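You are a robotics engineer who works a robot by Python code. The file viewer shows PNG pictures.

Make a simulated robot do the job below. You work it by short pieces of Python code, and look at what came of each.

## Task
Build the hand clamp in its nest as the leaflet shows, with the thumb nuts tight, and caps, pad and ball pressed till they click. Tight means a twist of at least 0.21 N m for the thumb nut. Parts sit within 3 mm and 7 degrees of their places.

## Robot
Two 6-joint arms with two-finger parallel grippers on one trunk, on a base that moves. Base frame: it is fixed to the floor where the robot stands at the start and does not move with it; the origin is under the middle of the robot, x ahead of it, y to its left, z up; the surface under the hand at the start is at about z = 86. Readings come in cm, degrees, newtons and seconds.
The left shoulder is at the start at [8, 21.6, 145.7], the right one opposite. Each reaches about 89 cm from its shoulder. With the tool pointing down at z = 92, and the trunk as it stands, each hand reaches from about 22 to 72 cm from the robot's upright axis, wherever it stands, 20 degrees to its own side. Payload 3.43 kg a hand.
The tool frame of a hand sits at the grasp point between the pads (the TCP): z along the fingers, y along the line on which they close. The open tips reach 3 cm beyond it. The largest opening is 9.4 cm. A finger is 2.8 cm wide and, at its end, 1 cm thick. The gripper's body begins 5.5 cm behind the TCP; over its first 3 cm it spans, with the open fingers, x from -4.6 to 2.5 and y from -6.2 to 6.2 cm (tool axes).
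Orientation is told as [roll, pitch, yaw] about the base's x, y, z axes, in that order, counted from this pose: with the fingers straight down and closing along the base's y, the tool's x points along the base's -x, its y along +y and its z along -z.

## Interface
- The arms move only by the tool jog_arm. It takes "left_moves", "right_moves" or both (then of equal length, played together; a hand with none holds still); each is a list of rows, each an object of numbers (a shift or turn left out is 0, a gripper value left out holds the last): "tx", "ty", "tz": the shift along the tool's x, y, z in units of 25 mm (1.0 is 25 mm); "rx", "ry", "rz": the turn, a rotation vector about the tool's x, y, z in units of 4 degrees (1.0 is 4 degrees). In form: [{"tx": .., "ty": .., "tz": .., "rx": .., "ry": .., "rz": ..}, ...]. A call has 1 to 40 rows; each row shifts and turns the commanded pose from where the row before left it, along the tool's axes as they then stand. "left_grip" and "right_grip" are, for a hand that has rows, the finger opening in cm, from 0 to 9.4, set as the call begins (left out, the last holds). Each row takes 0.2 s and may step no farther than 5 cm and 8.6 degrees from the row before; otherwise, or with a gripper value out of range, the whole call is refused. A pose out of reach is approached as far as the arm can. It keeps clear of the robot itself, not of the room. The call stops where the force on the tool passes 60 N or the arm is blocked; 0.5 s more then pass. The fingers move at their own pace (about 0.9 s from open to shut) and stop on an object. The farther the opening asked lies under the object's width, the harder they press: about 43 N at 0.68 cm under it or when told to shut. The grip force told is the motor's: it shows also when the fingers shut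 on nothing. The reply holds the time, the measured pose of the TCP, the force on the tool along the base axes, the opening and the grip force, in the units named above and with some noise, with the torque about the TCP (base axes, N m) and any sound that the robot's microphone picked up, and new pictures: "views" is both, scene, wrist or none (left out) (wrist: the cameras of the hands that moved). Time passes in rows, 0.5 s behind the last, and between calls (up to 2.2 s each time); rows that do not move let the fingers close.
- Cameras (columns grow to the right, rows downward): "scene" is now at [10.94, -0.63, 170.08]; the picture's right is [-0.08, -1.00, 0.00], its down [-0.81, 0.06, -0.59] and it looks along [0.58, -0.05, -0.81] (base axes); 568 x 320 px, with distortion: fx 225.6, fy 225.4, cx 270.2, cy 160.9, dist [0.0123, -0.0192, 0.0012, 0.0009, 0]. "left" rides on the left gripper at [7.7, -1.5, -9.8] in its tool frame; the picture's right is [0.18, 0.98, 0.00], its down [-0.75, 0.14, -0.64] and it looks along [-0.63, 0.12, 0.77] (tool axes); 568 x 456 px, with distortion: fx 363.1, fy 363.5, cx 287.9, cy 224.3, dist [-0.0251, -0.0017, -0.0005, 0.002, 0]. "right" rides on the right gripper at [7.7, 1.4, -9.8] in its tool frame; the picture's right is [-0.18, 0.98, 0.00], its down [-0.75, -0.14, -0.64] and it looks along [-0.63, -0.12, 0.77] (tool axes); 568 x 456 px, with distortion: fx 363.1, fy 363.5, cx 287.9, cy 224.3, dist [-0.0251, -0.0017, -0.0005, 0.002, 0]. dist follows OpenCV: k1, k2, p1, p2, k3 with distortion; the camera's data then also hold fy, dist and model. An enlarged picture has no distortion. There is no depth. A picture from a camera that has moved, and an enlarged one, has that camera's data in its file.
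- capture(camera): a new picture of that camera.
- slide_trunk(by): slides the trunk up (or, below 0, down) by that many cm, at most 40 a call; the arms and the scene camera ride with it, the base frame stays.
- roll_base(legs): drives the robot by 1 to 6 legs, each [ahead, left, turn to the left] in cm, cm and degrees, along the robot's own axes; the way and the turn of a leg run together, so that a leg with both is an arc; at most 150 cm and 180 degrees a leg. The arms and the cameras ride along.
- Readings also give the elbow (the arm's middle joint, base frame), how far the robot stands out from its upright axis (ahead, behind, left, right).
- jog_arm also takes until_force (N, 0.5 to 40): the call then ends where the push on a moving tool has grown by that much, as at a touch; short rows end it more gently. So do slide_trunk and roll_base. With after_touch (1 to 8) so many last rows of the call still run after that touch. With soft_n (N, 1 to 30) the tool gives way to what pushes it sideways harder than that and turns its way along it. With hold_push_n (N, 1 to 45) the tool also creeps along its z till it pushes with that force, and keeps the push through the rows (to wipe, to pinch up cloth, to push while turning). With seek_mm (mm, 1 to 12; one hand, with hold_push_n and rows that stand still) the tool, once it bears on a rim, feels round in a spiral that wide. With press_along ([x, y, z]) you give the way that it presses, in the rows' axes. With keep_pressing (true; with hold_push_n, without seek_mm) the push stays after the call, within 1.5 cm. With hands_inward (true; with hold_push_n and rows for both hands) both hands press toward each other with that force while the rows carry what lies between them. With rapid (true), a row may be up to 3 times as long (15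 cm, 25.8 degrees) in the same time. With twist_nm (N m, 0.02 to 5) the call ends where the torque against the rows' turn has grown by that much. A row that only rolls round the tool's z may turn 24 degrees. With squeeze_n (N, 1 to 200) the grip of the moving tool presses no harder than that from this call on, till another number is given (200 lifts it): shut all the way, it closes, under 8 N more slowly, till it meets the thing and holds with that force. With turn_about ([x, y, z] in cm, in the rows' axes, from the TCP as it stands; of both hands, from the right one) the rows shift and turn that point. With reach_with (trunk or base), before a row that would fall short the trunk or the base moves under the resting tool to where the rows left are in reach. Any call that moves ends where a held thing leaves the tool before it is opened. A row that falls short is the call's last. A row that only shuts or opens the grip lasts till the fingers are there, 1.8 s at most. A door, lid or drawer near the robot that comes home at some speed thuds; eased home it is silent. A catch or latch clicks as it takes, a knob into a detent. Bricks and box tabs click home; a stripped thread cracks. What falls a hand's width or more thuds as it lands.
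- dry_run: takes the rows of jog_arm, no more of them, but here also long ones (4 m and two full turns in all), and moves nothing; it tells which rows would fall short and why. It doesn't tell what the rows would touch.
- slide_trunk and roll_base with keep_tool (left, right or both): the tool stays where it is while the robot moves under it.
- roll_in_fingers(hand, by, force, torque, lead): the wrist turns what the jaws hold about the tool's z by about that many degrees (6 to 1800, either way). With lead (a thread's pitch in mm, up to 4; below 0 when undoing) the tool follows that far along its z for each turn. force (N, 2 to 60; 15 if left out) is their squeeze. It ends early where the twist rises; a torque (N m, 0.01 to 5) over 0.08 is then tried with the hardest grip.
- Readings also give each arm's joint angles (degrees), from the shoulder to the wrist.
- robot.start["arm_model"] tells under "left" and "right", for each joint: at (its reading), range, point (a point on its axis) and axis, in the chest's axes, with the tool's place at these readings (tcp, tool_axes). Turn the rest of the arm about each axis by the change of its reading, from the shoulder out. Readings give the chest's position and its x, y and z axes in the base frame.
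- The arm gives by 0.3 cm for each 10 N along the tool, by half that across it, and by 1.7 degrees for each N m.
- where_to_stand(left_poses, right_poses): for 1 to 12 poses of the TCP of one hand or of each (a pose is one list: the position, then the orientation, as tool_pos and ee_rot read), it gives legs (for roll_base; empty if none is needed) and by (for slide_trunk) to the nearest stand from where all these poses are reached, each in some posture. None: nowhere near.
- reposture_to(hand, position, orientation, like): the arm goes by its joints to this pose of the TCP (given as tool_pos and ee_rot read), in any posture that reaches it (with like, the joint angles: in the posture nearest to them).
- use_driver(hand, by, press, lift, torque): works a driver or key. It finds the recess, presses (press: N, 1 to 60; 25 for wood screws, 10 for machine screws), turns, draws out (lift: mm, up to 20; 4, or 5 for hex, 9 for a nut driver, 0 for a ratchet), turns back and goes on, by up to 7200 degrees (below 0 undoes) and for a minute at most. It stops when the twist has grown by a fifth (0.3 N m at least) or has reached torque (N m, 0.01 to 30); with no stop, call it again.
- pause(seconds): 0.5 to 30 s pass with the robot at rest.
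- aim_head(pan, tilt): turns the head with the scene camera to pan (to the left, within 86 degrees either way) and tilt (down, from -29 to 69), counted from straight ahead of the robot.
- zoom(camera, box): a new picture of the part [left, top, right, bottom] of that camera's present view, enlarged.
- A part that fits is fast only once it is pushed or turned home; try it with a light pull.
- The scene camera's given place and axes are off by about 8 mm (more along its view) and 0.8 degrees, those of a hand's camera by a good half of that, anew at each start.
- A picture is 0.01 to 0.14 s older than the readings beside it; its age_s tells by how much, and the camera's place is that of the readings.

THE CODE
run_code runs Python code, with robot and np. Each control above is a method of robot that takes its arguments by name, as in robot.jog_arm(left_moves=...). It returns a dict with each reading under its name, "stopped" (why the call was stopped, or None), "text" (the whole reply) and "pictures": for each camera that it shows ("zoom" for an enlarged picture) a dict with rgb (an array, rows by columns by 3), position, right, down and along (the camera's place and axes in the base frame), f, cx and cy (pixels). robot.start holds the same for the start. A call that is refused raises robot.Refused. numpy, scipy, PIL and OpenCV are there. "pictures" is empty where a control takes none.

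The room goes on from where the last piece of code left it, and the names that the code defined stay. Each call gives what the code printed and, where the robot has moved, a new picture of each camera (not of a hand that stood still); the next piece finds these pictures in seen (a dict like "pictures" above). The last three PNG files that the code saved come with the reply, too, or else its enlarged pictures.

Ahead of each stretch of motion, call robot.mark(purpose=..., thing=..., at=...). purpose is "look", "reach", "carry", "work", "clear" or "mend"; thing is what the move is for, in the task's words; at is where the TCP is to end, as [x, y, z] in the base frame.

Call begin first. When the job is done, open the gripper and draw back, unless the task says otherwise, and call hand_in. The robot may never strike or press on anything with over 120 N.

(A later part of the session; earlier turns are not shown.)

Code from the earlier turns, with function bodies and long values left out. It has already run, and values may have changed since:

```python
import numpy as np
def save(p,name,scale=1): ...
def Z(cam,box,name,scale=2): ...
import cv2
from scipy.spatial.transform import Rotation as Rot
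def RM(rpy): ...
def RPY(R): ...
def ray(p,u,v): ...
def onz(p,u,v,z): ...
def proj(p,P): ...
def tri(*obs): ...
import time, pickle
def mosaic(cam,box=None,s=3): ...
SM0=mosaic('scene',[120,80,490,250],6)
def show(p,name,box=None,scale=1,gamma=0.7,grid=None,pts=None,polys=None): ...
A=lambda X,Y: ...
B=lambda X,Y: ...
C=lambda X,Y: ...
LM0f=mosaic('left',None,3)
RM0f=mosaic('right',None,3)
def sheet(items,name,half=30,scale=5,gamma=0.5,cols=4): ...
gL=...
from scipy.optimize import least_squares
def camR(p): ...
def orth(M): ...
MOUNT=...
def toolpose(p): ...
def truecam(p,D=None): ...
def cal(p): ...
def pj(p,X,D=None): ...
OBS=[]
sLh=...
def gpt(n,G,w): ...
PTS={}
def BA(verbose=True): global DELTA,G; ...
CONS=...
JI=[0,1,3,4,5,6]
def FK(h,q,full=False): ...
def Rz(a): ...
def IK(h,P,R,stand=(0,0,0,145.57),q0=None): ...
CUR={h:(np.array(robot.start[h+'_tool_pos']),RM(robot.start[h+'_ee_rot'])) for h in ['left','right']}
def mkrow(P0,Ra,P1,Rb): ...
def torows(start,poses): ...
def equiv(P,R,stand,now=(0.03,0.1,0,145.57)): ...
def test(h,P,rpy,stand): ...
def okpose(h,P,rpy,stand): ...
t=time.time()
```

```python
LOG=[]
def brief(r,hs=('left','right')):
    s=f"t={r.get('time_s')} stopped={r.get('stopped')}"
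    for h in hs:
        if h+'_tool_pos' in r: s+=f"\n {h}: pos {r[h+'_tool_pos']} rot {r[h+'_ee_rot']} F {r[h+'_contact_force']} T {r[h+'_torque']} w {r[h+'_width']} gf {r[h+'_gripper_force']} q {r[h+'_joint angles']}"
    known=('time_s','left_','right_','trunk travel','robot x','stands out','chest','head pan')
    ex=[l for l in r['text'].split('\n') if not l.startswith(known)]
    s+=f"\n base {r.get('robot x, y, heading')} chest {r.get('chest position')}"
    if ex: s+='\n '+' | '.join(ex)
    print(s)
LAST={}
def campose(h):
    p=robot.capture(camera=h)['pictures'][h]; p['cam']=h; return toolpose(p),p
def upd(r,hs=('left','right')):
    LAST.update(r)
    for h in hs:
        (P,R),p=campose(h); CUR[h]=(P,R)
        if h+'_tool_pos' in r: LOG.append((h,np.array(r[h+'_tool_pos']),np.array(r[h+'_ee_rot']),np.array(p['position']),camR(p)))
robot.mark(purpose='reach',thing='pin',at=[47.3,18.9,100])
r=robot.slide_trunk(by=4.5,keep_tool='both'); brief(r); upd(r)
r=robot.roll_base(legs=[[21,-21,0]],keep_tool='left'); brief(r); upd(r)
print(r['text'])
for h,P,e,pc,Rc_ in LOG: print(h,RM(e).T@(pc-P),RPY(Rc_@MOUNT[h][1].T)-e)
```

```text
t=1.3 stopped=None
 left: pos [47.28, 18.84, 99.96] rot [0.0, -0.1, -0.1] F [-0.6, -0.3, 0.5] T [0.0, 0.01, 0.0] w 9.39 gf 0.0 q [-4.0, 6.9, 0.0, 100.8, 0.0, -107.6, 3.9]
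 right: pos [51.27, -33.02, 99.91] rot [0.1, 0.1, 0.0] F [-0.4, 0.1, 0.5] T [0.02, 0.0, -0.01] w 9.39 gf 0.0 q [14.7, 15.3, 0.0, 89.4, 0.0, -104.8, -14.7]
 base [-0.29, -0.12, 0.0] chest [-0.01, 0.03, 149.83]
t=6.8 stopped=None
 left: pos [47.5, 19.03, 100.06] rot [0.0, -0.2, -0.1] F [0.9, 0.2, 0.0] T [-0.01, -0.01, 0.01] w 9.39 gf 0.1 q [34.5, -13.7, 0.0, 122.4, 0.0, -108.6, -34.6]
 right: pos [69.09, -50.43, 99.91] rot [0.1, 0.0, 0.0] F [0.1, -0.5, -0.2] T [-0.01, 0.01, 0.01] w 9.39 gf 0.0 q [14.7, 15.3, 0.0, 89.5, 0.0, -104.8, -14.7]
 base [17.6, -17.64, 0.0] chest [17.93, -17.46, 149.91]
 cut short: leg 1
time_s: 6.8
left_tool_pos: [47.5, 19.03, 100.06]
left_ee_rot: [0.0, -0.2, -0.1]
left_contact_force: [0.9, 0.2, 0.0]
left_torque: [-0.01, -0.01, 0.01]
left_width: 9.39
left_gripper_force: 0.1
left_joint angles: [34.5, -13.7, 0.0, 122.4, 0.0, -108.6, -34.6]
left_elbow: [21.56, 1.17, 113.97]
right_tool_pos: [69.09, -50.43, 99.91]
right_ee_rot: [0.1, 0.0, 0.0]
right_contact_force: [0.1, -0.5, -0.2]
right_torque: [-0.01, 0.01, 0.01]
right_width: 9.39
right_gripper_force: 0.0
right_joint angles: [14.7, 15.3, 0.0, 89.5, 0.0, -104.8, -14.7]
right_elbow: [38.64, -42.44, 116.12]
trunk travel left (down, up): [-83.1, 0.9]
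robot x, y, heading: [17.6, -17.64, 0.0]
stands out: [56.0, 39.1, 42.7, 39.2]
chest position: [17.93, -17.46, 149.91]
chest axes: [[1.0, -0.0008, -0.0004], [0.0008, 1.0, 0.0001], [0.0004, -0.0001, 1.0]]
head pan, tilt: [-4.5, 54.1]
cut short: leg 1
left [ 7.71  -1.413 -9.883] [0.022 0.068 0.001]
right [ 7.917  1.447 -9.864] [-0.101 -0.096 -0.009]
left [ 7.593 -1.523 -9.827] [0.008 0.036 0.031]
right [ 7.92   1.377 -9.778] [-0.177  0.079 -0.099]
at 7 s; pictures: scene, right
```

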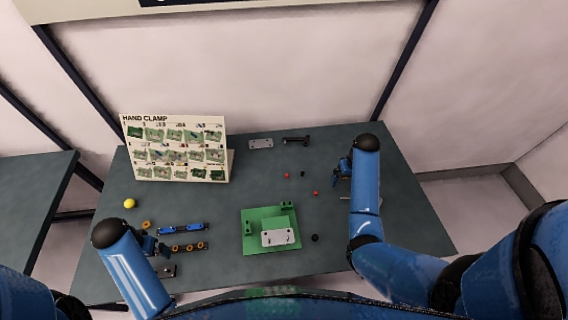

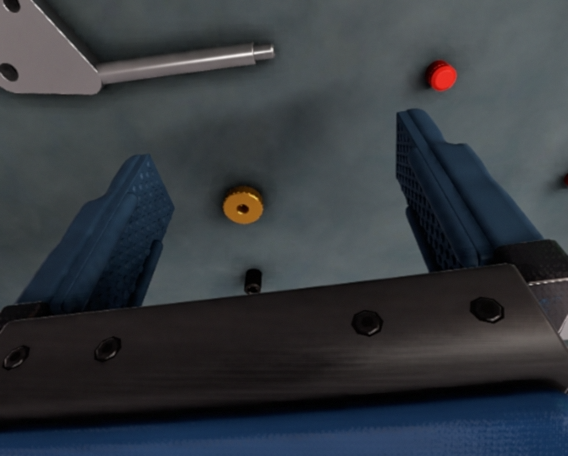

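```python
def snap(cam,box=None,s=3,tag=None):
    m=mosaic(cam,box,s); m['tag']=tag
    if cam!='scene': m['read']=(np.array(LAST[cam+'_tool_pos']),np.array(LAST[cam+'_ee_rot']),LAST[cam+'_width'])
    VIEWS[tag]=m; return m
VIEWS={}
for m,h in ((LM0f,'left'),(RM0f,'right')): m['read']=(np.array(robot.start[h+'_tool_pos']),np.array(robot.start[h+'_ee_rot']),9.39); m['tag']=h+'0'
SM0['tag']='S0'
L1=snap('left',[0,0,568,320],3,'L1'); R1=snap('right',[0,0,568,320],3,'R1'); S1=snap('scene',[100,120,400,290],6,'S1')
print(L1['position']-LM0f['position'],L1['read'][0]-LM0f['read'][0],np.degrees(Rot.from_matrix(camR(L1)@camR(LM0f).T).as_rotvec()))
def match(src,uv,dst,guess,half=35,search=40):
    u,v=int(round(uv[0])),int(round(uv[1])); gu,gv=int(round(guess[0])),int(round(guess[1]))
    g=lambda m:cv2.copyMakeBorder(cv2.cvtColor(m['rgb'],cv2.COLOR_RGB2GRAY),200,200,200,200,cv2.BORDER_REPLICATE).astype(np.float32)
    a=g(src)[v+200-half:v+201+half,u+200-half:u+201+half]; b=g(dst)[gv+200-half-search:gv+201+half+search,gu+200-half-search:gu+201+half+search]
    c=cv2.matchTemplate(b,a,cv2.TM_CCOEFF_NORMED); y,x=np.unravel_index(c.argmax(),c.shape)
    dx=dy=0
    if 0<x<c.shape[1]-1 and 0<y<c.shape[0]-1:
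        dx=0.5*(c[y,x-1]-c[y,x+1])/(c[y,x-1]-2*c[y,x]+c[y,x+1]); dy=0.5*(c[y-1,x]-c[y+1,x])/(c[y-1,x]-2*c[y,x]+c[y+1,x])
    return np.array([gu-search+x+dx+uv[0]-u,gv-search+y+dy+uv[1]-v]),c.max()
for n,uv in sLh.items():
    g=pj(L1,PTS[n])-pj(LM0f,PTS[n])+uv; m,c=match(LM0f,uv,L1,g,25); print(n,g-uv,m-uv,round(c,2))
show(R1,'a.png',None,0.9,0.6,grid=100); show(S1,'b.png',None,0.88,0.7,grid=100)
```

```text
[0.32 0.07 0.02] [0.21 0.18 0.09] [-0.011 -0.087  0.031]
pinL [  1.586 -24.236] [ -2.934 -13.483] 0.98
pinR [ -1.695 -25.447] [ -4.705 -13.927] 0.99
w1 [  0.241 -14.817] [-1.978 -8.465] 0.99
w4 [ -5.423 -16.648] [-4.956 -8.813] 0.99
uh [ -2.826 -11.907] [-2.643 -6.476] 0.99
riv1 [  2.421 -23.577] [ -2.424 -13.18 ] 0.91
riv2 [ -6.041 -17.378] [-5.14  -8.899] 1.0
lp [ -1.467 -11.538] [-2.414 -6.674] 0.99
at 7 s; pictures: a.png, b.png
```

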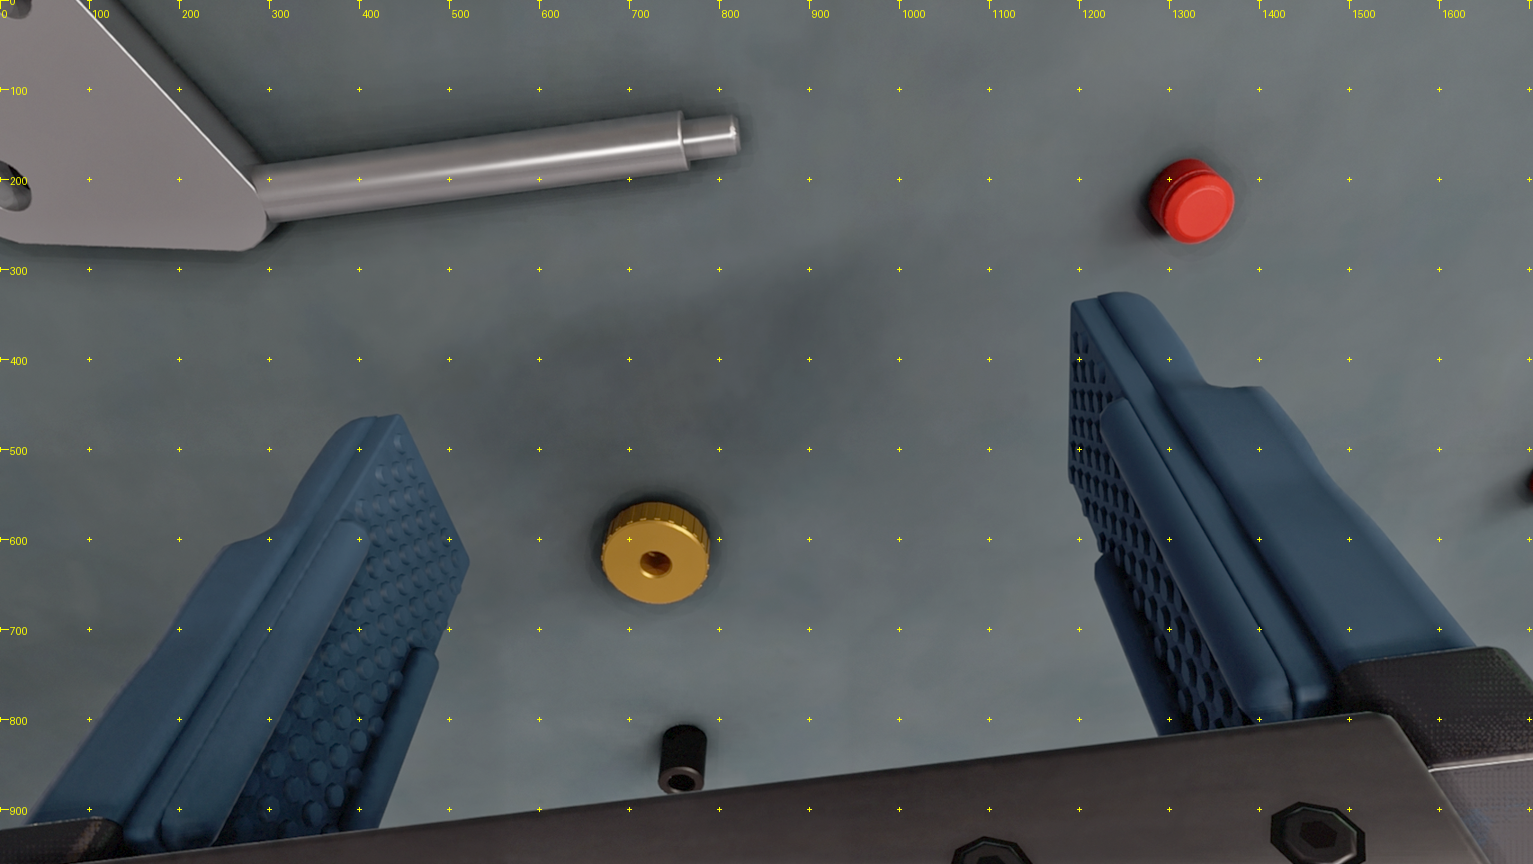

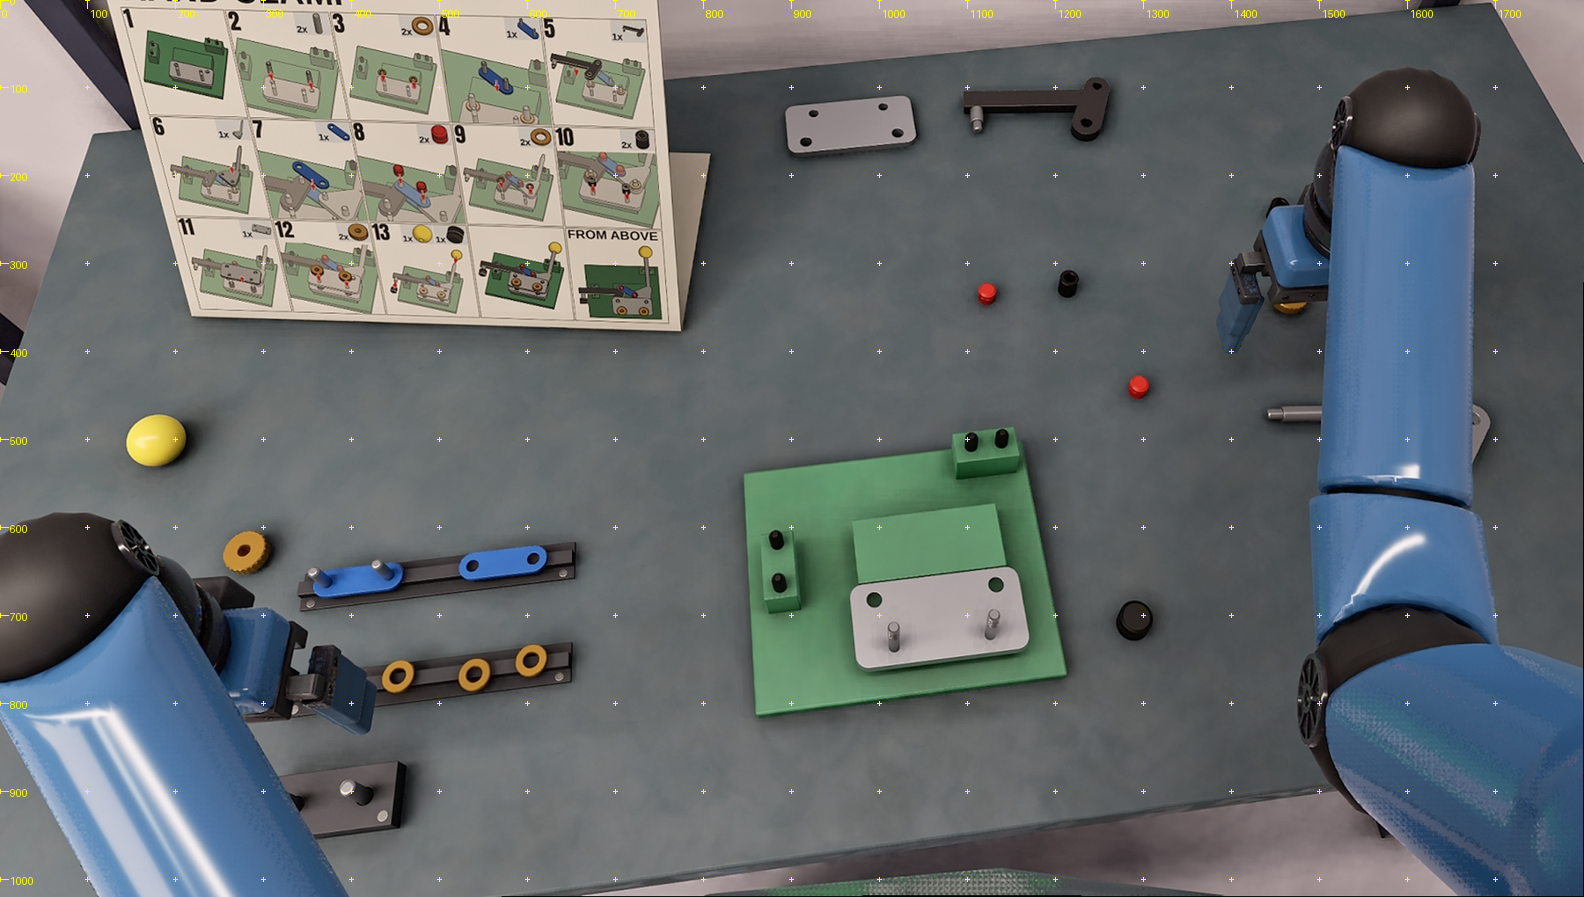

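```python
mm={}
for n,uv in sLh.items():
    g=pj(L1,PTS[n])-pj(LM0f,PTS[n])+uv; m,c=match(LM0f,uv,L1,g,25); mm[n]=m
def f(x):
    q=dict(LM0f); q['position']=LM0f['position']+x[:3]; R=Rot.from_rotvec(np.radians(x[3:])).as_matrix()@camR(LM0f); q['right'],q['down'],q['along']=R.T
    return np.concatenate([pj(q,PTS[n])-pj(LM0f,PTS[n])-(mm[n]-sLh[n]) for n in mm])
s=least_squares(f,np.zeros(6)); print(s.x,np.abs(s.fun).max())
# finger features unchanged?
for n,uv in gL.items(): print(n,match(LM0f,uv,L1,uv,20,8)[0]-uv) if uv[1]<930 else None
print(FK('left',LAST['left_joint angles'])[0]+LAST['chest position'],LAST['left_tool_pos'])
print(FK('right',LAST['right_joint angles'])[0]+LAST['chest position'],LAST['right_tool_pos'])
```

```text
[ 0.158  0.102  0.025 -0.003 -0.059 -0.052] 0.2729430224523526
tA+ [-0.067  0.015]
tB+ [-0.018 -0.099]
tA- [0.728 1.929]
tB- [ 0.09  -0.102]
b1 [-0.446 -0.297]
b2 [ 0.092 -0.057]
[ 47.604  19.012 100.032] [47.5, 19.03, 100.06]
[ 69.224 -50.387  99.992] [69.09, -50.43, 99.91]
at 7 s; pictures: none, as the robot has not moved
```

```python
def blend(m):
    if m['cam']=='scene' or m.get('blended'): return m
    Pp,Rp=toolpose(m); Pr,Rr=m['read'][0],RM(m['read'][1]); m['picpose']=(Pp,Rp)
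    P=0.4*Pp+0.6*Pr; R=orth(0.6*Rp+0.4*Rr); t,Rm=MOUNT[m['cam']]
    m['position']=P+R@t; m['right'],m['down'],m['along']=(R@Rm).T; m['blended']=True; return m
for m in (LM0f,RM0f,L1,R1): blend(m)
def snap(cam,box=None,s=3,tag=None):
    m=mosaic(cam,box,s); m['tag']=tag
    if cam!='scene': m['read']=(np.array(LAST[cam+'_tool_pos']),np.array(LAST[cam+'_ee_rot']),LAST[cam+'_width']); blend(m)
    VIEWS[tag]=m; return m
def upd(r,hs=('left','right')):
    LAST.update(r)
    for h in hs:
        (P,R),p=campose(h); Pr=np.array(r[h+'_tool_pos']); CUR[h]=(0.4*P+0.6*Pr,orth(0.6*R+0.4*RM(r[h+'_ee_rot'])))
        LOG.append((h,Pr,np.array(r[h+'_ee_rot']),np.array(p['position']),camR(p)))
upd(LAST)
ESIG=np.array([.06,.06,.05,.06,.06,.06])
for n,uv in mm.items(): OBS.append((L1,n,*uv,1.0))
S1c=cal(S1)
names=['pinR','w4','uh','riv2','lp','studR','holeL','nestNR','blkFR','blkFL','postNR','postNRb']
extra={'holeR':(54.32,-26.72,89.85),'studL':(50.55,-19.17,94.55),'nestNL':(47.71,-9.3,86.63),'nestFL':(65.64,-8.55,86.63),'uh2':(59.87,7.12,87.25),'w3':(51.78,10.45,87.25),'w2':(52.13,15.83,87.25),'lp2':(59.46,22.12,89.6)}
for n,v in extra.items(): PTS.setdefault(n,np.array(v))
names+=list(extra)
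sheet([(S1,*pj(S1,PTS[n])) for n in names],'a.png',half=15,scale=10,cols=5,gamma=0.7); print(list(enumerate(names)))
```

```text
[(0, 'pinR'), (1, 'w4'), (2, 'uh'), (3, 'riv2'), (4, 'lp'), (5, 'studR'), (6, 'holeL'), (7, 'nestNR'), (8, 'blkFR'), (9, 'blkFL'), (10, 'postNR'), (11, 'postNRb'), (12, 'holeR'), (13, 'studL'), (14, 'nestNL'), (15, 'nestFL'), (16, 'uh2'), (17, 'w3'), (18, 'w2'), (19, 'lp2')]
at 7 s; pictures: a.png
```

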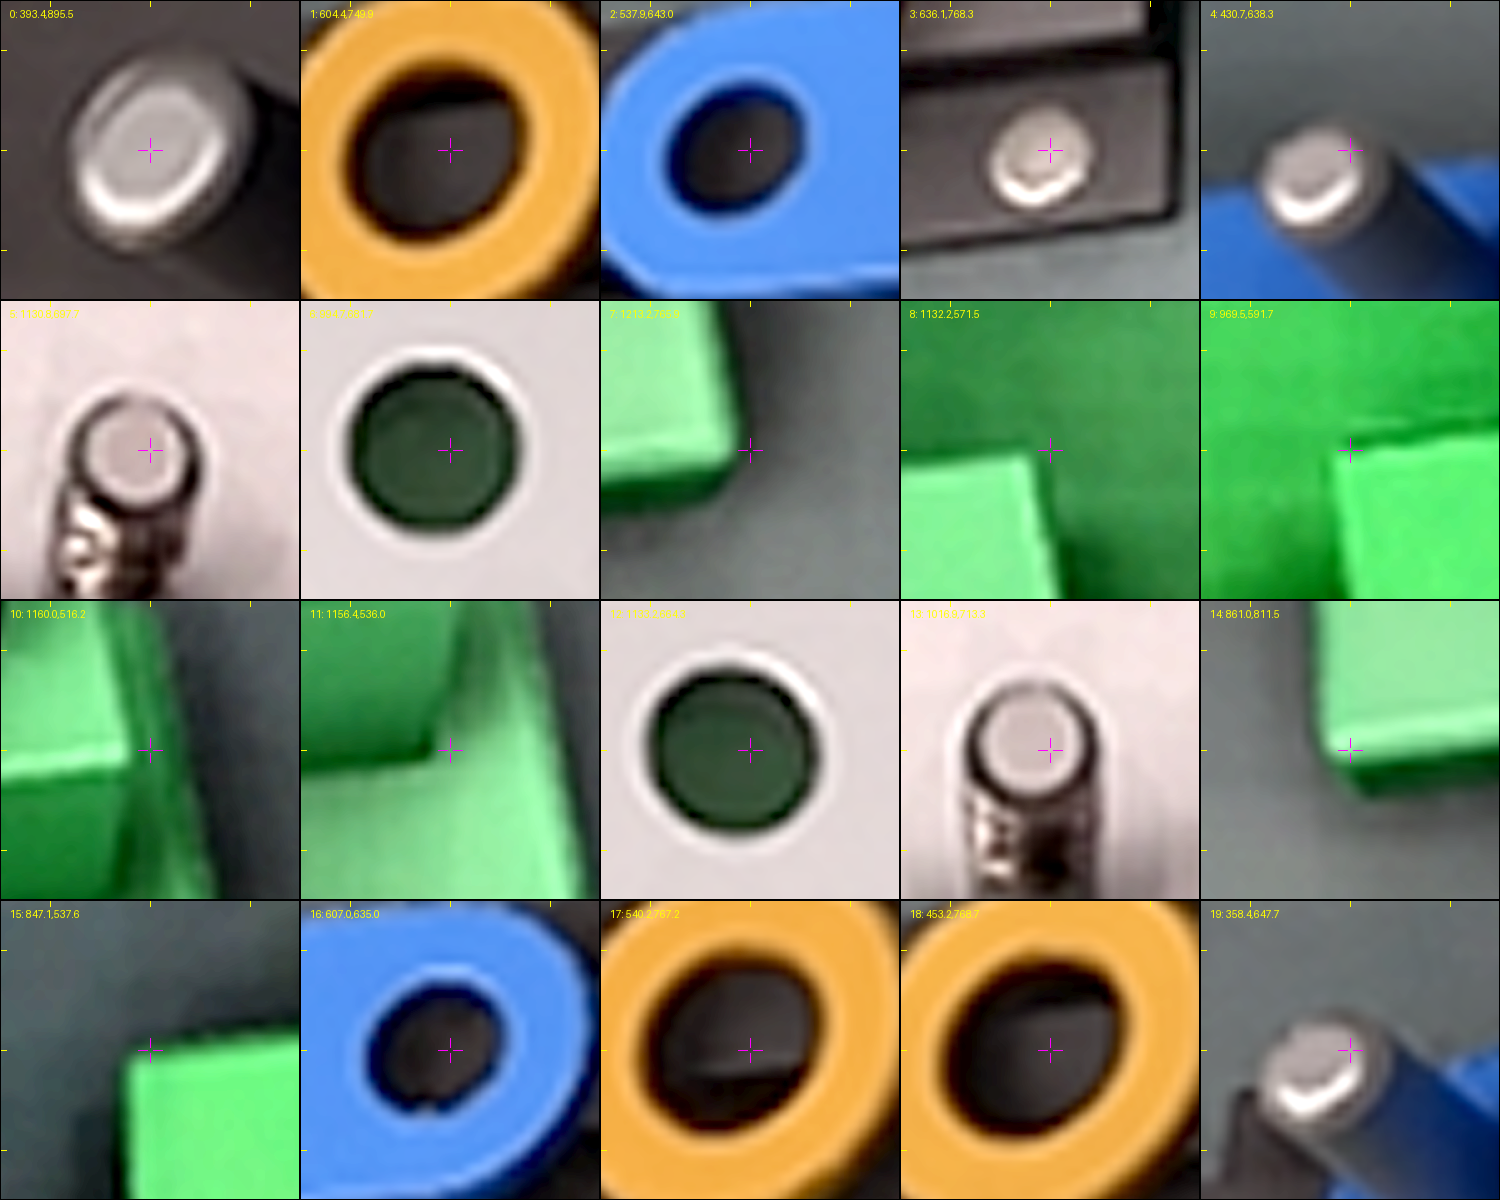

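```python
off=[(0.5,-0.2),(-1.3,.2),(-1.5,0),(-1,.5),(-4,1.6),(-1.4,.2),(-1.5,-.1),(-1.5,.5),(-2.1,.5),(-1.6,.5),(-2.1,.8),(-1.5,.6),(-1.7,0),(-1.7,-1),(-2.8,.7),(-2.3,.7),(-1.4,-.2),(-1.9,-.6),(-1.7,0),(-3.8,.8)]
for n,o in zip(names,off): OBS.append((S1,n,*(pj(S1,PTS[n])+o),0.5))
OBS+=[(SM0,'holeR',1238.9,603.7,.5),(SM0,'studL',*B(622,615),.7),(SM0,'nestNL',*B(234,882),.7),(SM0,'nestFL',*B(139,328),.7),(SM0,'uh2',*A(1088,417),.5),(SM0,'w3',*A(992,630),.5),(LM0f,'w2',690,430,1),(LM0f,'lp2',899,766,1.5)]
BA(False)
show(SM0,'a.png',[940,120,1330,220],4,grid=20)
show(S1,'b.png',[870,70,1280,190],4,grid=20)
show(S1,'c.png',[100,420,700,760],2.6,grid=50)
```

```text
at 7 s; pictures: a.png, b.png, c.png
```

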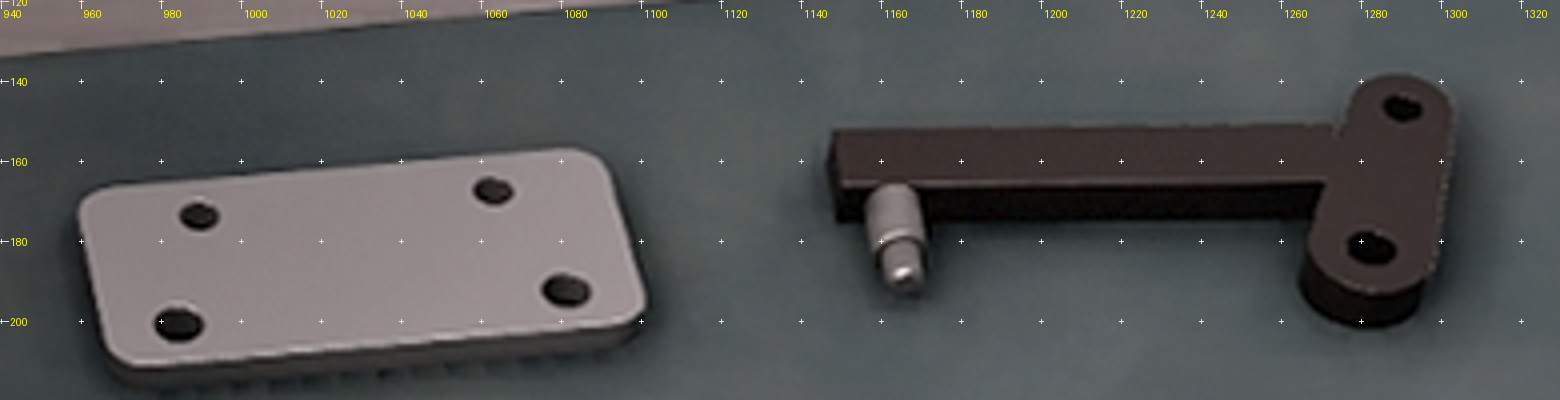

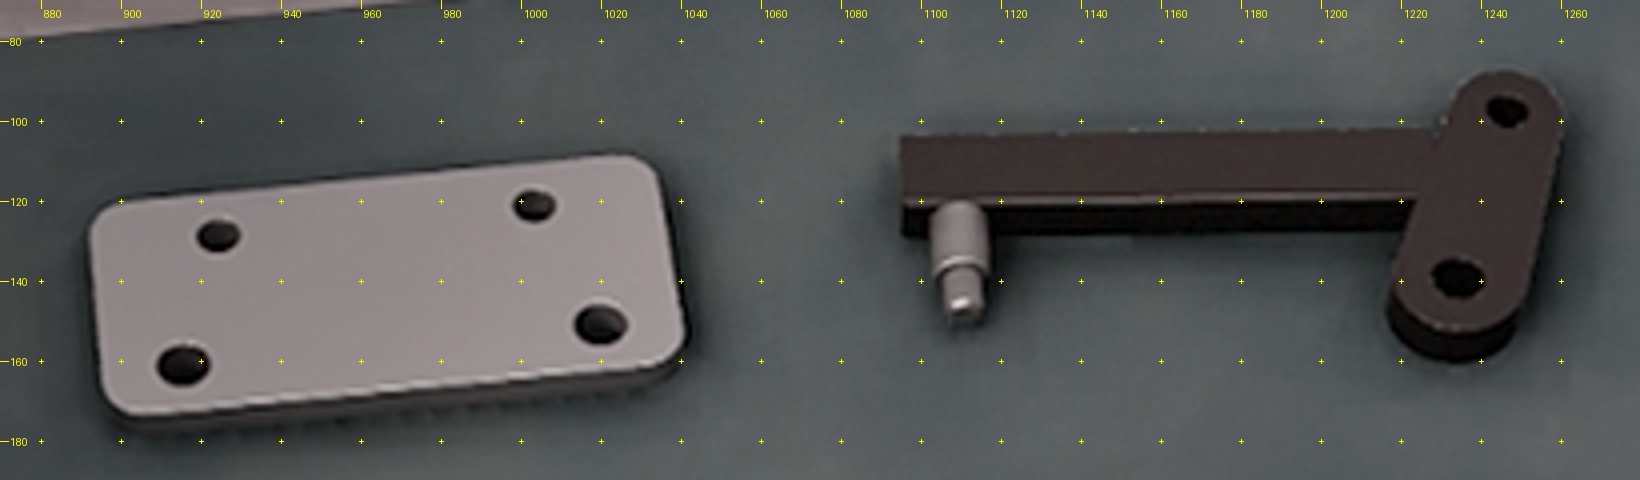

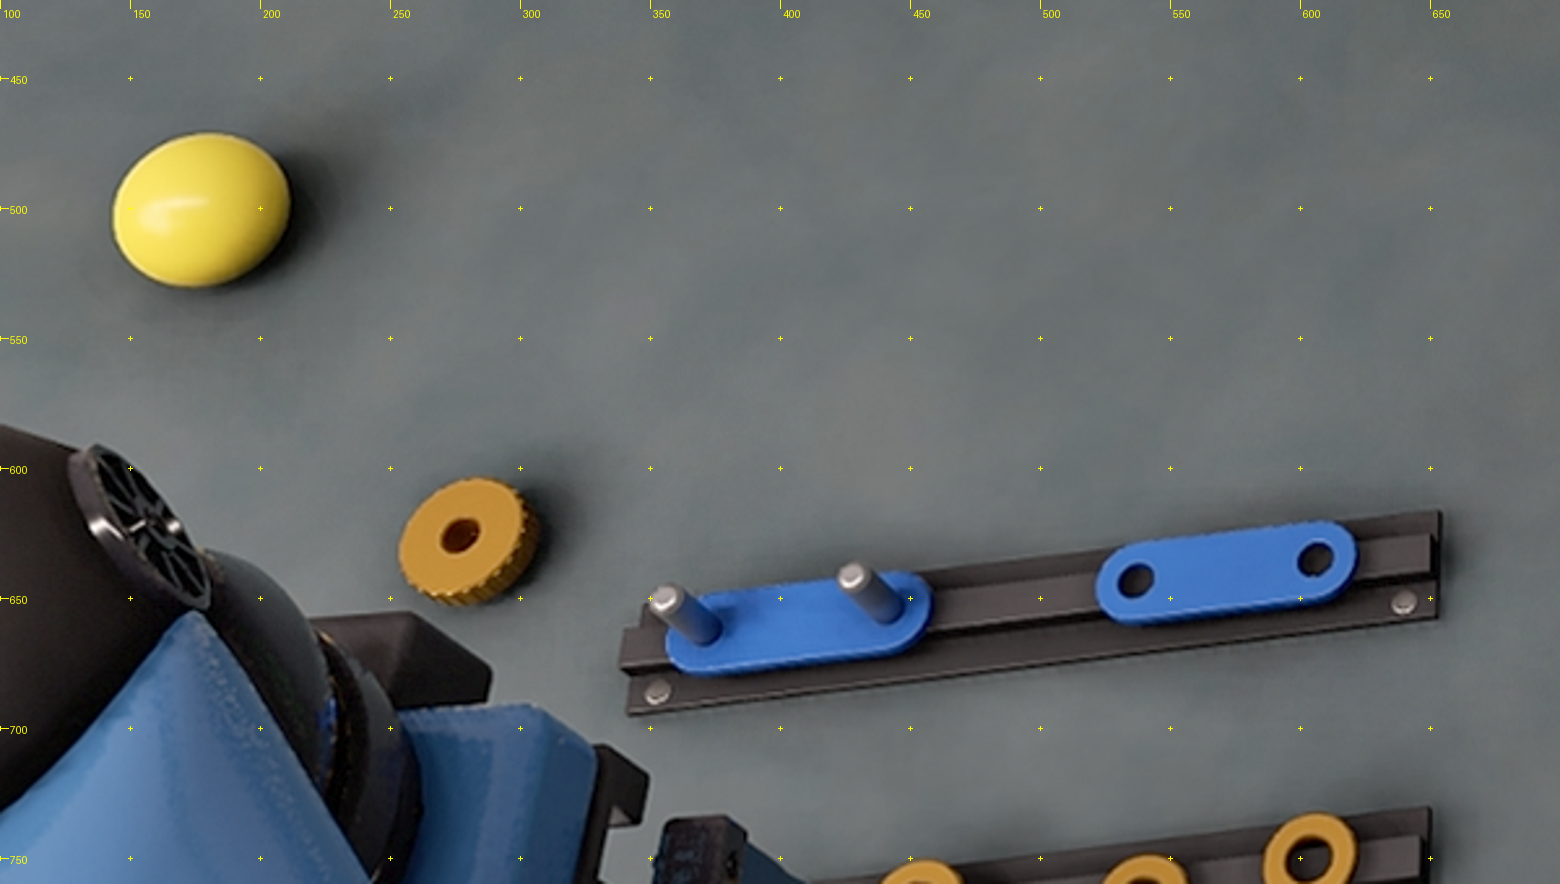

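```python
def cr(x0,y0,s): return lambda X,Y:(x0+(X+.5)/s-.5,y0+(Y+.5)/s-.5)
a=cr(940,120,4); b=cr(870,70,4); c=cr(100,420,2.6); r1=cr(0,0,0.9)
for n,p,q in [('cv1',(199,216),(218,236)),('cv2',(493,190),(534,205)),('cv3',(179,324),(183,365)),('cv4',(566,290),(600,324)),('armC',(1402,107),(1507,110)),('armA',(1371,247),(1458,277)),('armE1',(833,130),(900,136)),('armE2',(840,186),(902,205)),('armTip',(903,277),(961,311))]:
    OBS.append((SM0,n,*a(*p),.5)); OBS.append((S1,n,*b(*q),.5))
OBS+=[(LM0f,'nut1',1098,802,1.5),(S1,'nut1',*c(460,536),.5),(SM0,'cap2',*C(741,553),1.5)]
CONS+=[lambda P:[(P[n][2]-P['cv1'][2])/.03 for n in ('cv2','cv3','cv4')]+[(P[n][2]-P['armA'][2])/.03 for n in ('armC','armE1','armE2')]+[(P['holeL'][2]-P['holeR'][2])/.02,(P['studL'][2]-P['studR'][2])/.02]+[(P[n][2]-P['w1'][2])/.02 for n in ('w2','w3')]+[(P['uh'][2]-P['uh2'][2])/.02,(P['lp'][2]-P['lp2'][2])/.02]+[(P[n][2]-P['nestNR'][2])/.05 for n in ('nestNL','nestFL')]]
BA()
show(S1,'a.png',[1080,200,1560,520],3,grid=20)
show(SM0,'b.png',[1160,240,1760,540],2.6,grid=20)
```

```text
cost 44.855911935634275 n 162
scene [ 0.044  0.871 -0.61  -0.801 -0.25   0.104] +- [0.15  0.279 0.14  0.2   0.106 0.067]
left [ 0.273  0.361  0.328  0.246 -0.498 -0.078] +- [0.016 0.077 0.106 0.195 0.07  0.041]
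right [ 0.444  0.235  0.531  0.286  0.393 -0.312] +- [0.019 0.077 0.106 0.197 0.079 0.042]
G [ 1.343  2.987  2.302 -6.262  2.16   3.935  0.026] [0.011 0.095 0.049 0.11  0.015 0.026 0.026]
armA [ 98.661 -41.162  86.654] +- [0.225 0.12  0.306]
armC [103.161 -42.979  86.654] +- [0.24  0.126 0.307]
armE1 [103.486 -29.931  86.653] +- [0.241 0.096 0.307]
armE2 [101.592 -29.755  86.654] +- [0.235 0.095 0.306]
armTip [ 98.82 -30.7   86.4 ] +- [0.281 0.105 0.352]
blkFL [ 59.962 -16.777  89.765] +- [0.077 0.039 0.149]
blkFR [ 60.476 -27.435  89.755] +- [0.08  0.048 0.15 ]
cap2 [ 70.119 -40.198  88.   ] +- [14.685  9.654 20.   ]
cv1 [102.152 -15.29   86.362] +- [0.214 0.075 0.283]
cv2 [102.458 -22.014  86.362] +- [0.215 0.082 0.284]
cv3 [ 98.718 -14.441  86.363] +- [0.204 0.071 0.284]
cv4 [ 99.098 -23.159  86.361] +- [0.205 0.081 0.284]
holeL [ 54.018 -18.018  89.857] +- [0.068 0.038 0.142]
holeR [ 54.427 -26.725  89.857] +- [0.072 0.049 0.143]
lp [59.548 17.636 89.771] +- [0.084 0.046 0.149]
lp2 [59.36  22.12  89.773] +- [0.085 0.059 0.149]
nestFL [65.627 -8.517 86.727] +- [0.108 0.046 0.167]
nestNL [47.722 -9.268 86.721] +- [0.074 0.038 0.166]
nestNR [ 48.683 -31.221  86.72 ] +- [0.07  0.052 0.162]
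nut1 [62.313 28.846 87.113] +- [0.117 0.096 0.199]
pinL [44.296 21.185 90.544] +- [0.061 0.048 0.149]
pinR [44.487 16.682 90.54 ] +- [0.06  0.039 0.147]
postNR [ 64.031 -29.733  90.055] +- [0.094 0.052 0.161]
postNRb [ 64.036 -29.751  86.737] +- [0.095 0.053 0.172]
riv1 [42.861 22.498 87.479] +- [0.064 0.057 0.194]
riv2 [51.58   4.763 86.087] +- [0.071 0.036 0.14 ]
studL [ 50.7   -19.169  94.539] +- [0.062 0.04  0.139]
studR [ 50.996 -25.877  94.541] +- [0.061 0.042 0.138]
uh [59.753 11.574 87.181] +- [0.084 0.041 0.15 ]
uh2 [59.952  7.133 87.18 ] +- [0.084 0.043 0.151]
w1 [51.798 21.535 87.178] +- [0.073 0.049 0.141]
w2 [52.192 15.833 87.18 ] +- [0.074 0.044 0.142]
w3 [51.865 10.471 87.177] +- [0.074 0.042 0.143]
w4 [52.554  6.557 87.179] +- [0.071 0.036 0.14 ]
view errs [0.047 0.044 0.021 0.025 0.031 0.045]
at 7 s; pictures: a.png, b.png
```

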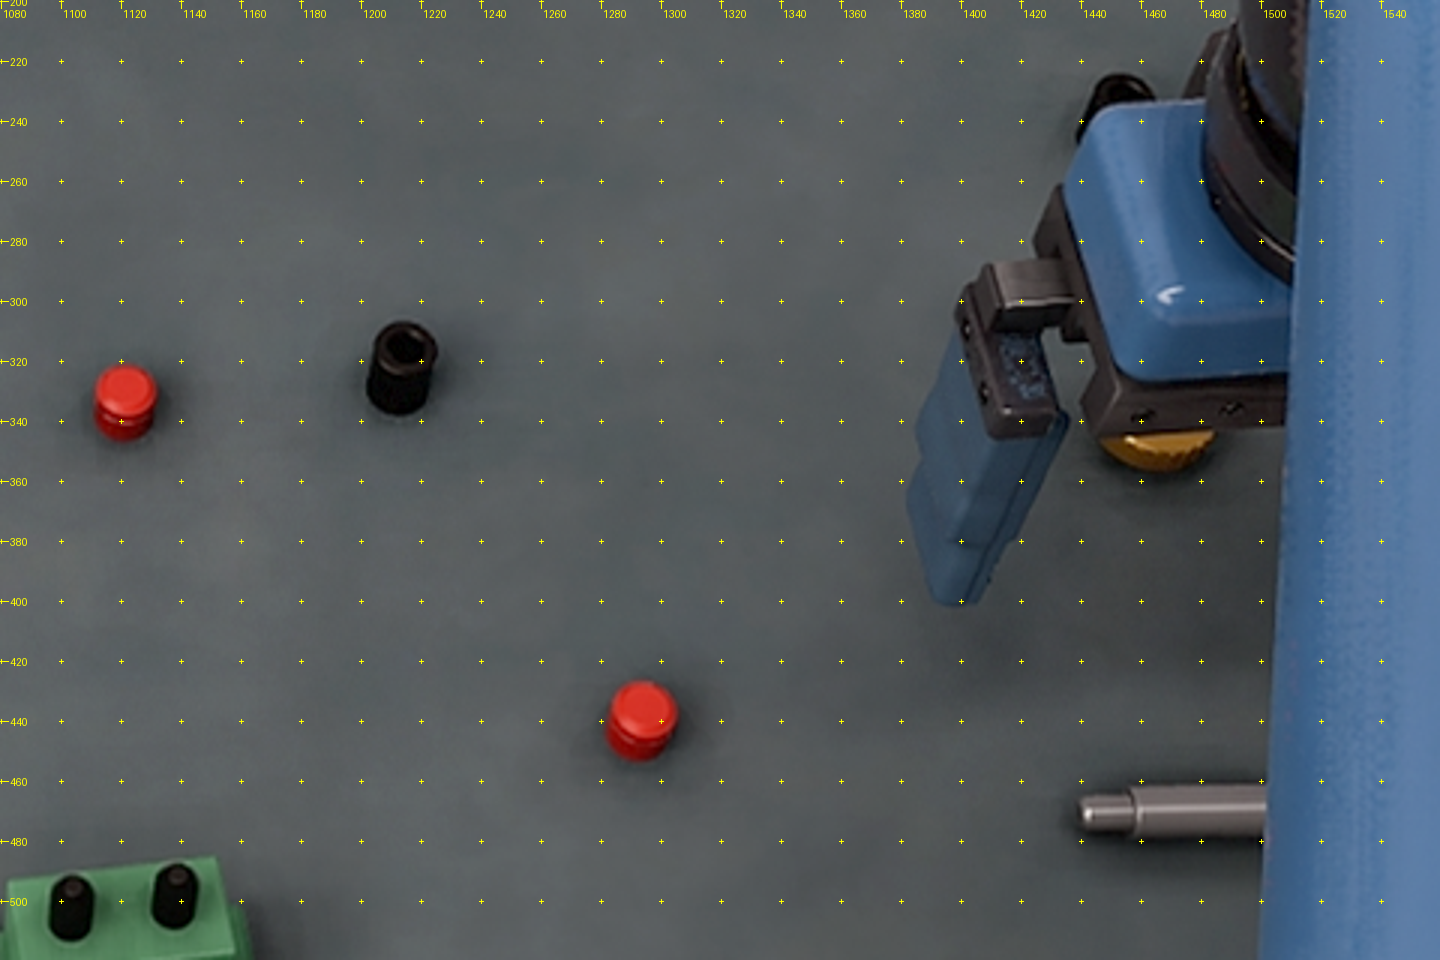

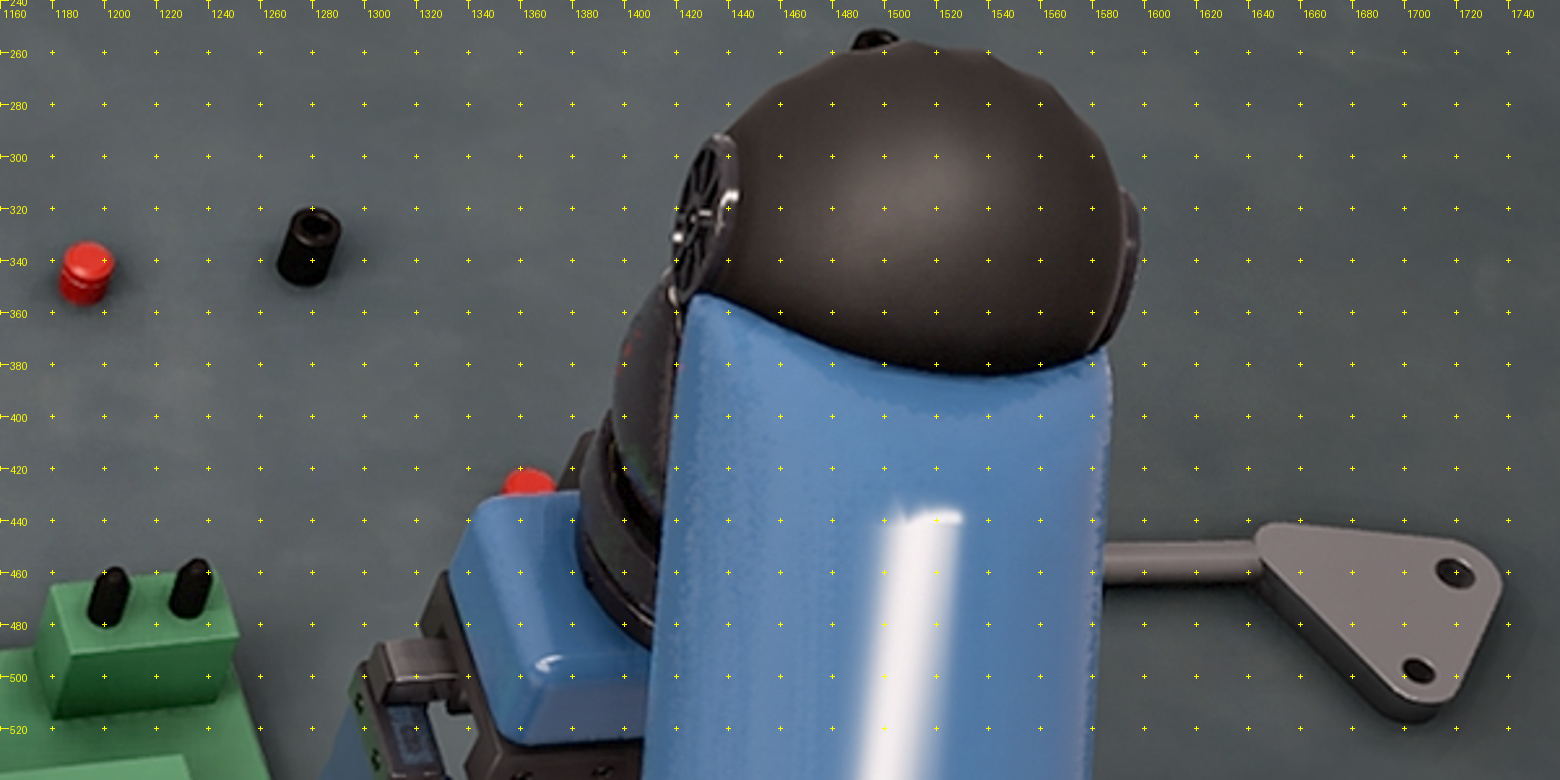

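```python
a=cr(1080,200,3); b=cr(1160,240,2.6)
OBS[:]=[o for o in OBS if o[1]!='cap2']
OBS+=[(S1,'cap1',*a(126,388),.5),(SM0,'cap1',*b(89,260),.5),(S1,'cap2',*a(645,707),.5),(R1,'cap2',*r1(1197,210),1.5),(S1,'sp1',*a(406,347),.5),(SM0,'sp1',*b(317,226),.5),
      (S1,'hTip',*a(1082,814),.7),(R1,'hTip',*r1(739,133),2),(SM0,'hB',*b(1455,573),.5),(R1,'hB',*r1(3,186),3)]
CONS+=[lambda P:[(P['cap1'][2]-P['cap2'][2])/.03]]
BA(False)
for n in ['cap1','cap2','sp1','hTip','hB','armA','cv1','pinR','pinL','holeL','holeR']: print(n,PTS[n])
from scipy.spatial.transform import Slerp
def path(start,wps,v=3.2,w=7.5,blendr=2.0,vend=0.35):
    """smooth rows through waypoints [(P,R)]; v cm/row, w deg/row; corners rounded; eased ends"""
    pts=[(np.array(start[0],float),start[1])]+[(np.array(P,float),R) for P,R in wps]
    dense=[pts[0]]; 
    for (P0,Ra),(P1,Rb) in zip(pts[:-1],pts[1:]):
        rv=Rot.from_matrix(Ra.T@Rb).as_rotvec(); c=max(np.linalg.norm(P1-P0)/v,np.degrees(np.linalg.norm(rv))/w); n=max(1,int(np.ceil(c*20)))
        for i in range(1,n+1): dense.append((P0+(P1-P0)*i/n,Ra@Rot.from_rotvec(rv*i/n).as_matrix()))
    Ps=np.array([d[0] for d in dense]); Rs=Rot.from_matrix(np.array([d[1] for d in dense])); N=len(dense)-1
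    if len(wps)>1 and blendr>0:
        k=int(20*blendr/v); Q=Ps.copy()
        for i in range(N+1):
            m=min(k,i,N-i); Q[i]=Ps[i-m:i+m+1].mean(0)
        Ps=Q
    T=N/20.; n=1
    while True:
        prof=np.array([min(1,vend+0.4*i,vend+0.33*(n-1-i)) for i in range(n)])
        if prof.sum()>=T-1e-6: break
        n+=1
    s=np.cumsum(prof)/prof.sum()*N; sl=Slerp(np.arange(N+1),Rs)
    return [(np.array([np.interp(x,np.arange(N+1),Ps[:,k]) for k in range(3)]),sl(min(x,N)).as_matrix()) for x in s]
def W(P,yaw=None,rpy=None): return (np.array(P,float),RM(rpy if rpy is not None else [0,0,yaw]))
def go(h,wps,grip=None,v=3.2,w=7.5,blendr=2.0,hold=0,pre=0,check=True,quiet=False,**kw):
    poses=path(CUR[h],wps,v,w,blendr) if wps else []
    rows=[{'tx':0}]*pre+torows(CUR[h],poses)+[{'tx':0}]*hold
    if check and wps:
        d=robot.dry_run(**{h+'_moves':rows[:40]})['text']
        if 'every row is in reach' not in d: raise Exception(d)
    assert len(rows)<=40,len(rows)
    a={h+'_moves':rows}
    if grip is not None: a[h+'_grip']=grip
    r=robot.jog_arm(**a,**kw); upd(r,(h,)); brief(r,(h,))
    if wps and not quiet: print(' off',CUR[h][0]-wps[-1][0],np.degrees(Rot.from_matrix(CUR[h][1]@wps[-1][1].T).as_rotvec()),len(rows),'rows')
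    return r
YN=np.degrees(np.arctan2(PTS['holeR'][0]-PTS['holeL'][0],PTS['holeL'][1]-PTS['holeR'][1])); print('nest yaw',YN)
P=PTS['pinR'].copy(); P[2]=95.3
robot.mark(purpose='reach',thing='pin',at=[*map(float,P[:2]),92.2])
r=go('left',[W(P,YN)],grip=2.6)
L2=snap('left',[130,40,440,300],4,'L2'); show(L2,'a.png',None,1,0.7,grid=100,pts=[pj(L2,PTS[n]) for n in ('pinR','pinL','w2')])
```

```text
cap1 [ 80.576 -29.437  86.993]
cap2 [ 70.676 -40.707  86.996]
sp1 [ 80.817 -36.533  87.639]
hTip [ 67.34  -50.511  86.614]
hB [ 65.466 -66.647  86.919]
armA [ 98.469 -41.09   86.768]
cv1 [101.986 -15.28   86.449]
pinR [44.462 16.667 90.585]
pinL [44.273 21.162 90.589]
holeL [ 53.972 -17.999  89.908]
holeR [ 54.377 -26.694  89.907]
nest yaw 2.672402938581615
Traceback (most recent call last):
  File "code25", line 46, in <module>
    r=go('left',[W(P,YN)],grip=2.6)
  File "code25", line 36, in go
    if 'every row is in reach' not in d: raise Exception(d)
                                         ^^^^^^^^^^^^^^^^^^
Exception: left hand would fall short: row 2, 3, 4 (row 2: the arm would meet the robot's body; short by 1.1 cm and 0.0 degrees; no clear posture reaches the last pose from here; it does with the base 0.0 cm ahead and 10.0 to the left; it does with the tool turned by [-11.0, 10.0, 0.0] degrees about the base axes; with reach_with the robot looks for a place from which the rows are in reach)
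at 7 s; pictures: scene
```

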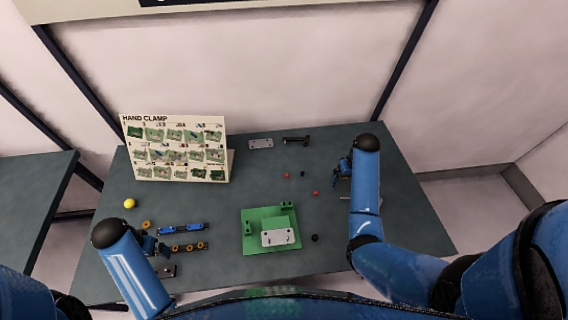

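```python
def stand_now():
    c=LAST['chest position']; ax=np.array(LAST['chest axes']); return (c[0],c[1],np.degrees(np.arctan2(ax[0][1],ax[0][0])),c[2])
def okpose(h,P,rpy,stand,txt=False):
    now=stand_now(); Pe,Re=equiv(P,RM(rpy) if np.ndim(rpy)==1 else rpy,stand,now)
    sg=1 if h=='left' else -1
    via=np.array([now[0],now[1],now[3]])+Rz(now[2])@[50,sg*21.6,-53]
    mid=(via,(Rot.from_matrix(CUR[h][1])*Rot.from_rotvec(0.5*Rot.from_matrix(CUR[h][1].T@Re).as_rotvec())).as_matrix())
    r=robot.dry_run(**{h+'_moves':torows(CUR[h],[mid,(Pe,Re)])})
    return r['text'] if txt else 'every row is in reach' in r['text']
for z in [89.5,92,97,101]:
  out=[]
  for a in [-20,0,10,20,30,40,50]:
    lo,hi=10,42
    for i in range(5):
        r_=(lo+hi)/2
        P=[8+r_*np.cos(np.radians(a)),21.6+r_*np.sin(np.radians(a)),z]
        if okpose('left',P,[0,0,0],(0,0,0,150)): hi=r_
        else: lo=r_
    out.append((a,hi))
  print(z,out)
```

```text
89.5 [(-20, 11.0), (0, 11.0), (10, 11.0), (20, 18.0), (30, 24.0), (40, 26.0), (50, 27.0)]
92 [(-20, 11.0), (0, 11.0), (10, 11.0), (20, 19.0), (30, 24.0), (40, 27.0), (50, 28.0)]
97 [(-20, 11.0), (0, 11.0), (10, 11.0), (20, 19.0), (30, 24.0), (40, 26.0), (50, 27.0)]
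101 [(-20, 11.0), (0, 11.0), (10, 11.0), (20, 18.0), (30, 23.0), (40, 26.0), (50, 27.0)]
at 7 s; pictures: scene
```

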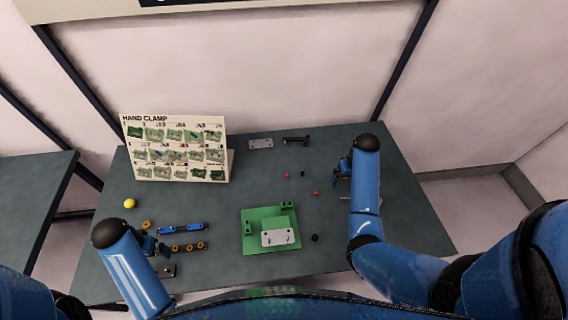

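```python
st=(13.7,-17.5,0,149.9)
print([okpose('left',[*PTS[n][:2],z],[0,0,YN],st) for n in ('pinR','pinL','holeL','holeR') for z in (92,100)])
P=PTS['pinR'].copy(); P[2]=95.3
robot.mark(purpose='reach',thing='pin',at=[*map(float,P[:2]),92.2])
r=robot.roll_base(legs=[[-4.2,0,0]]); brief(r); upd(r)
r=go('left',[W(P,YN)],grip=2.6)
L2=snap('left',[130,40,440,300],4,'L2'); show(L2,'a.png',None,1,0.7,grid=100,pts=[pj(L2,PTS[n]) for n in ('pinR','pinL','w2')])
```

```text
[True, True, True, True, True, True, True, True]
t=8.3 stopped=None
 left: pos [42.72, 19.01, 100.13] rot [0.1, -0.3, 0.1] F [-0.5, 0.6, -0.1] T [0.0, -0.02, 0.01] w 9.39 gf 0.1 q [34.5, -13.7, 0.0, 122.4, 0.0, -108.6, -34.6]
 right: pos [64.34, -50.32, 100.18] rot [0.0, -0.2, -0.1] F [-0.3, 0.5, 0.1] T [-0.02, -0.04, 0.0] w 9.39 gf 0.1 q [14.7, 15.3, 0.0, 89.5, 0.0, -104.8, -14.7]
 base [13.59, -17.57, 0.0] chest [12.94, -17.56, 149.97]
t=9.6 stopped=None
 left: pos [44.83, 16.62, 95.17] rot [0.3, 0.3, 2.6] F [0.0, 0.2, 0.0] T [0.02, -0.02, 0.0] w 2.56 gf 0.1 q [27.9, -14.2, 0.0, 114.0, -0.3, -100.0, -25.4]
 base [13.49, -17.44, 0.0] chest [13.52, -17.5, 149.96]
 left joints allow a turn about the tool's z of: [140.0, -190.0]
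 off [ 0.392 -0.045 -0.149] [ 0.185  0.308 -0.01 ] 4 rows
at 10 s; pictures: scene, right, left, a.png
```

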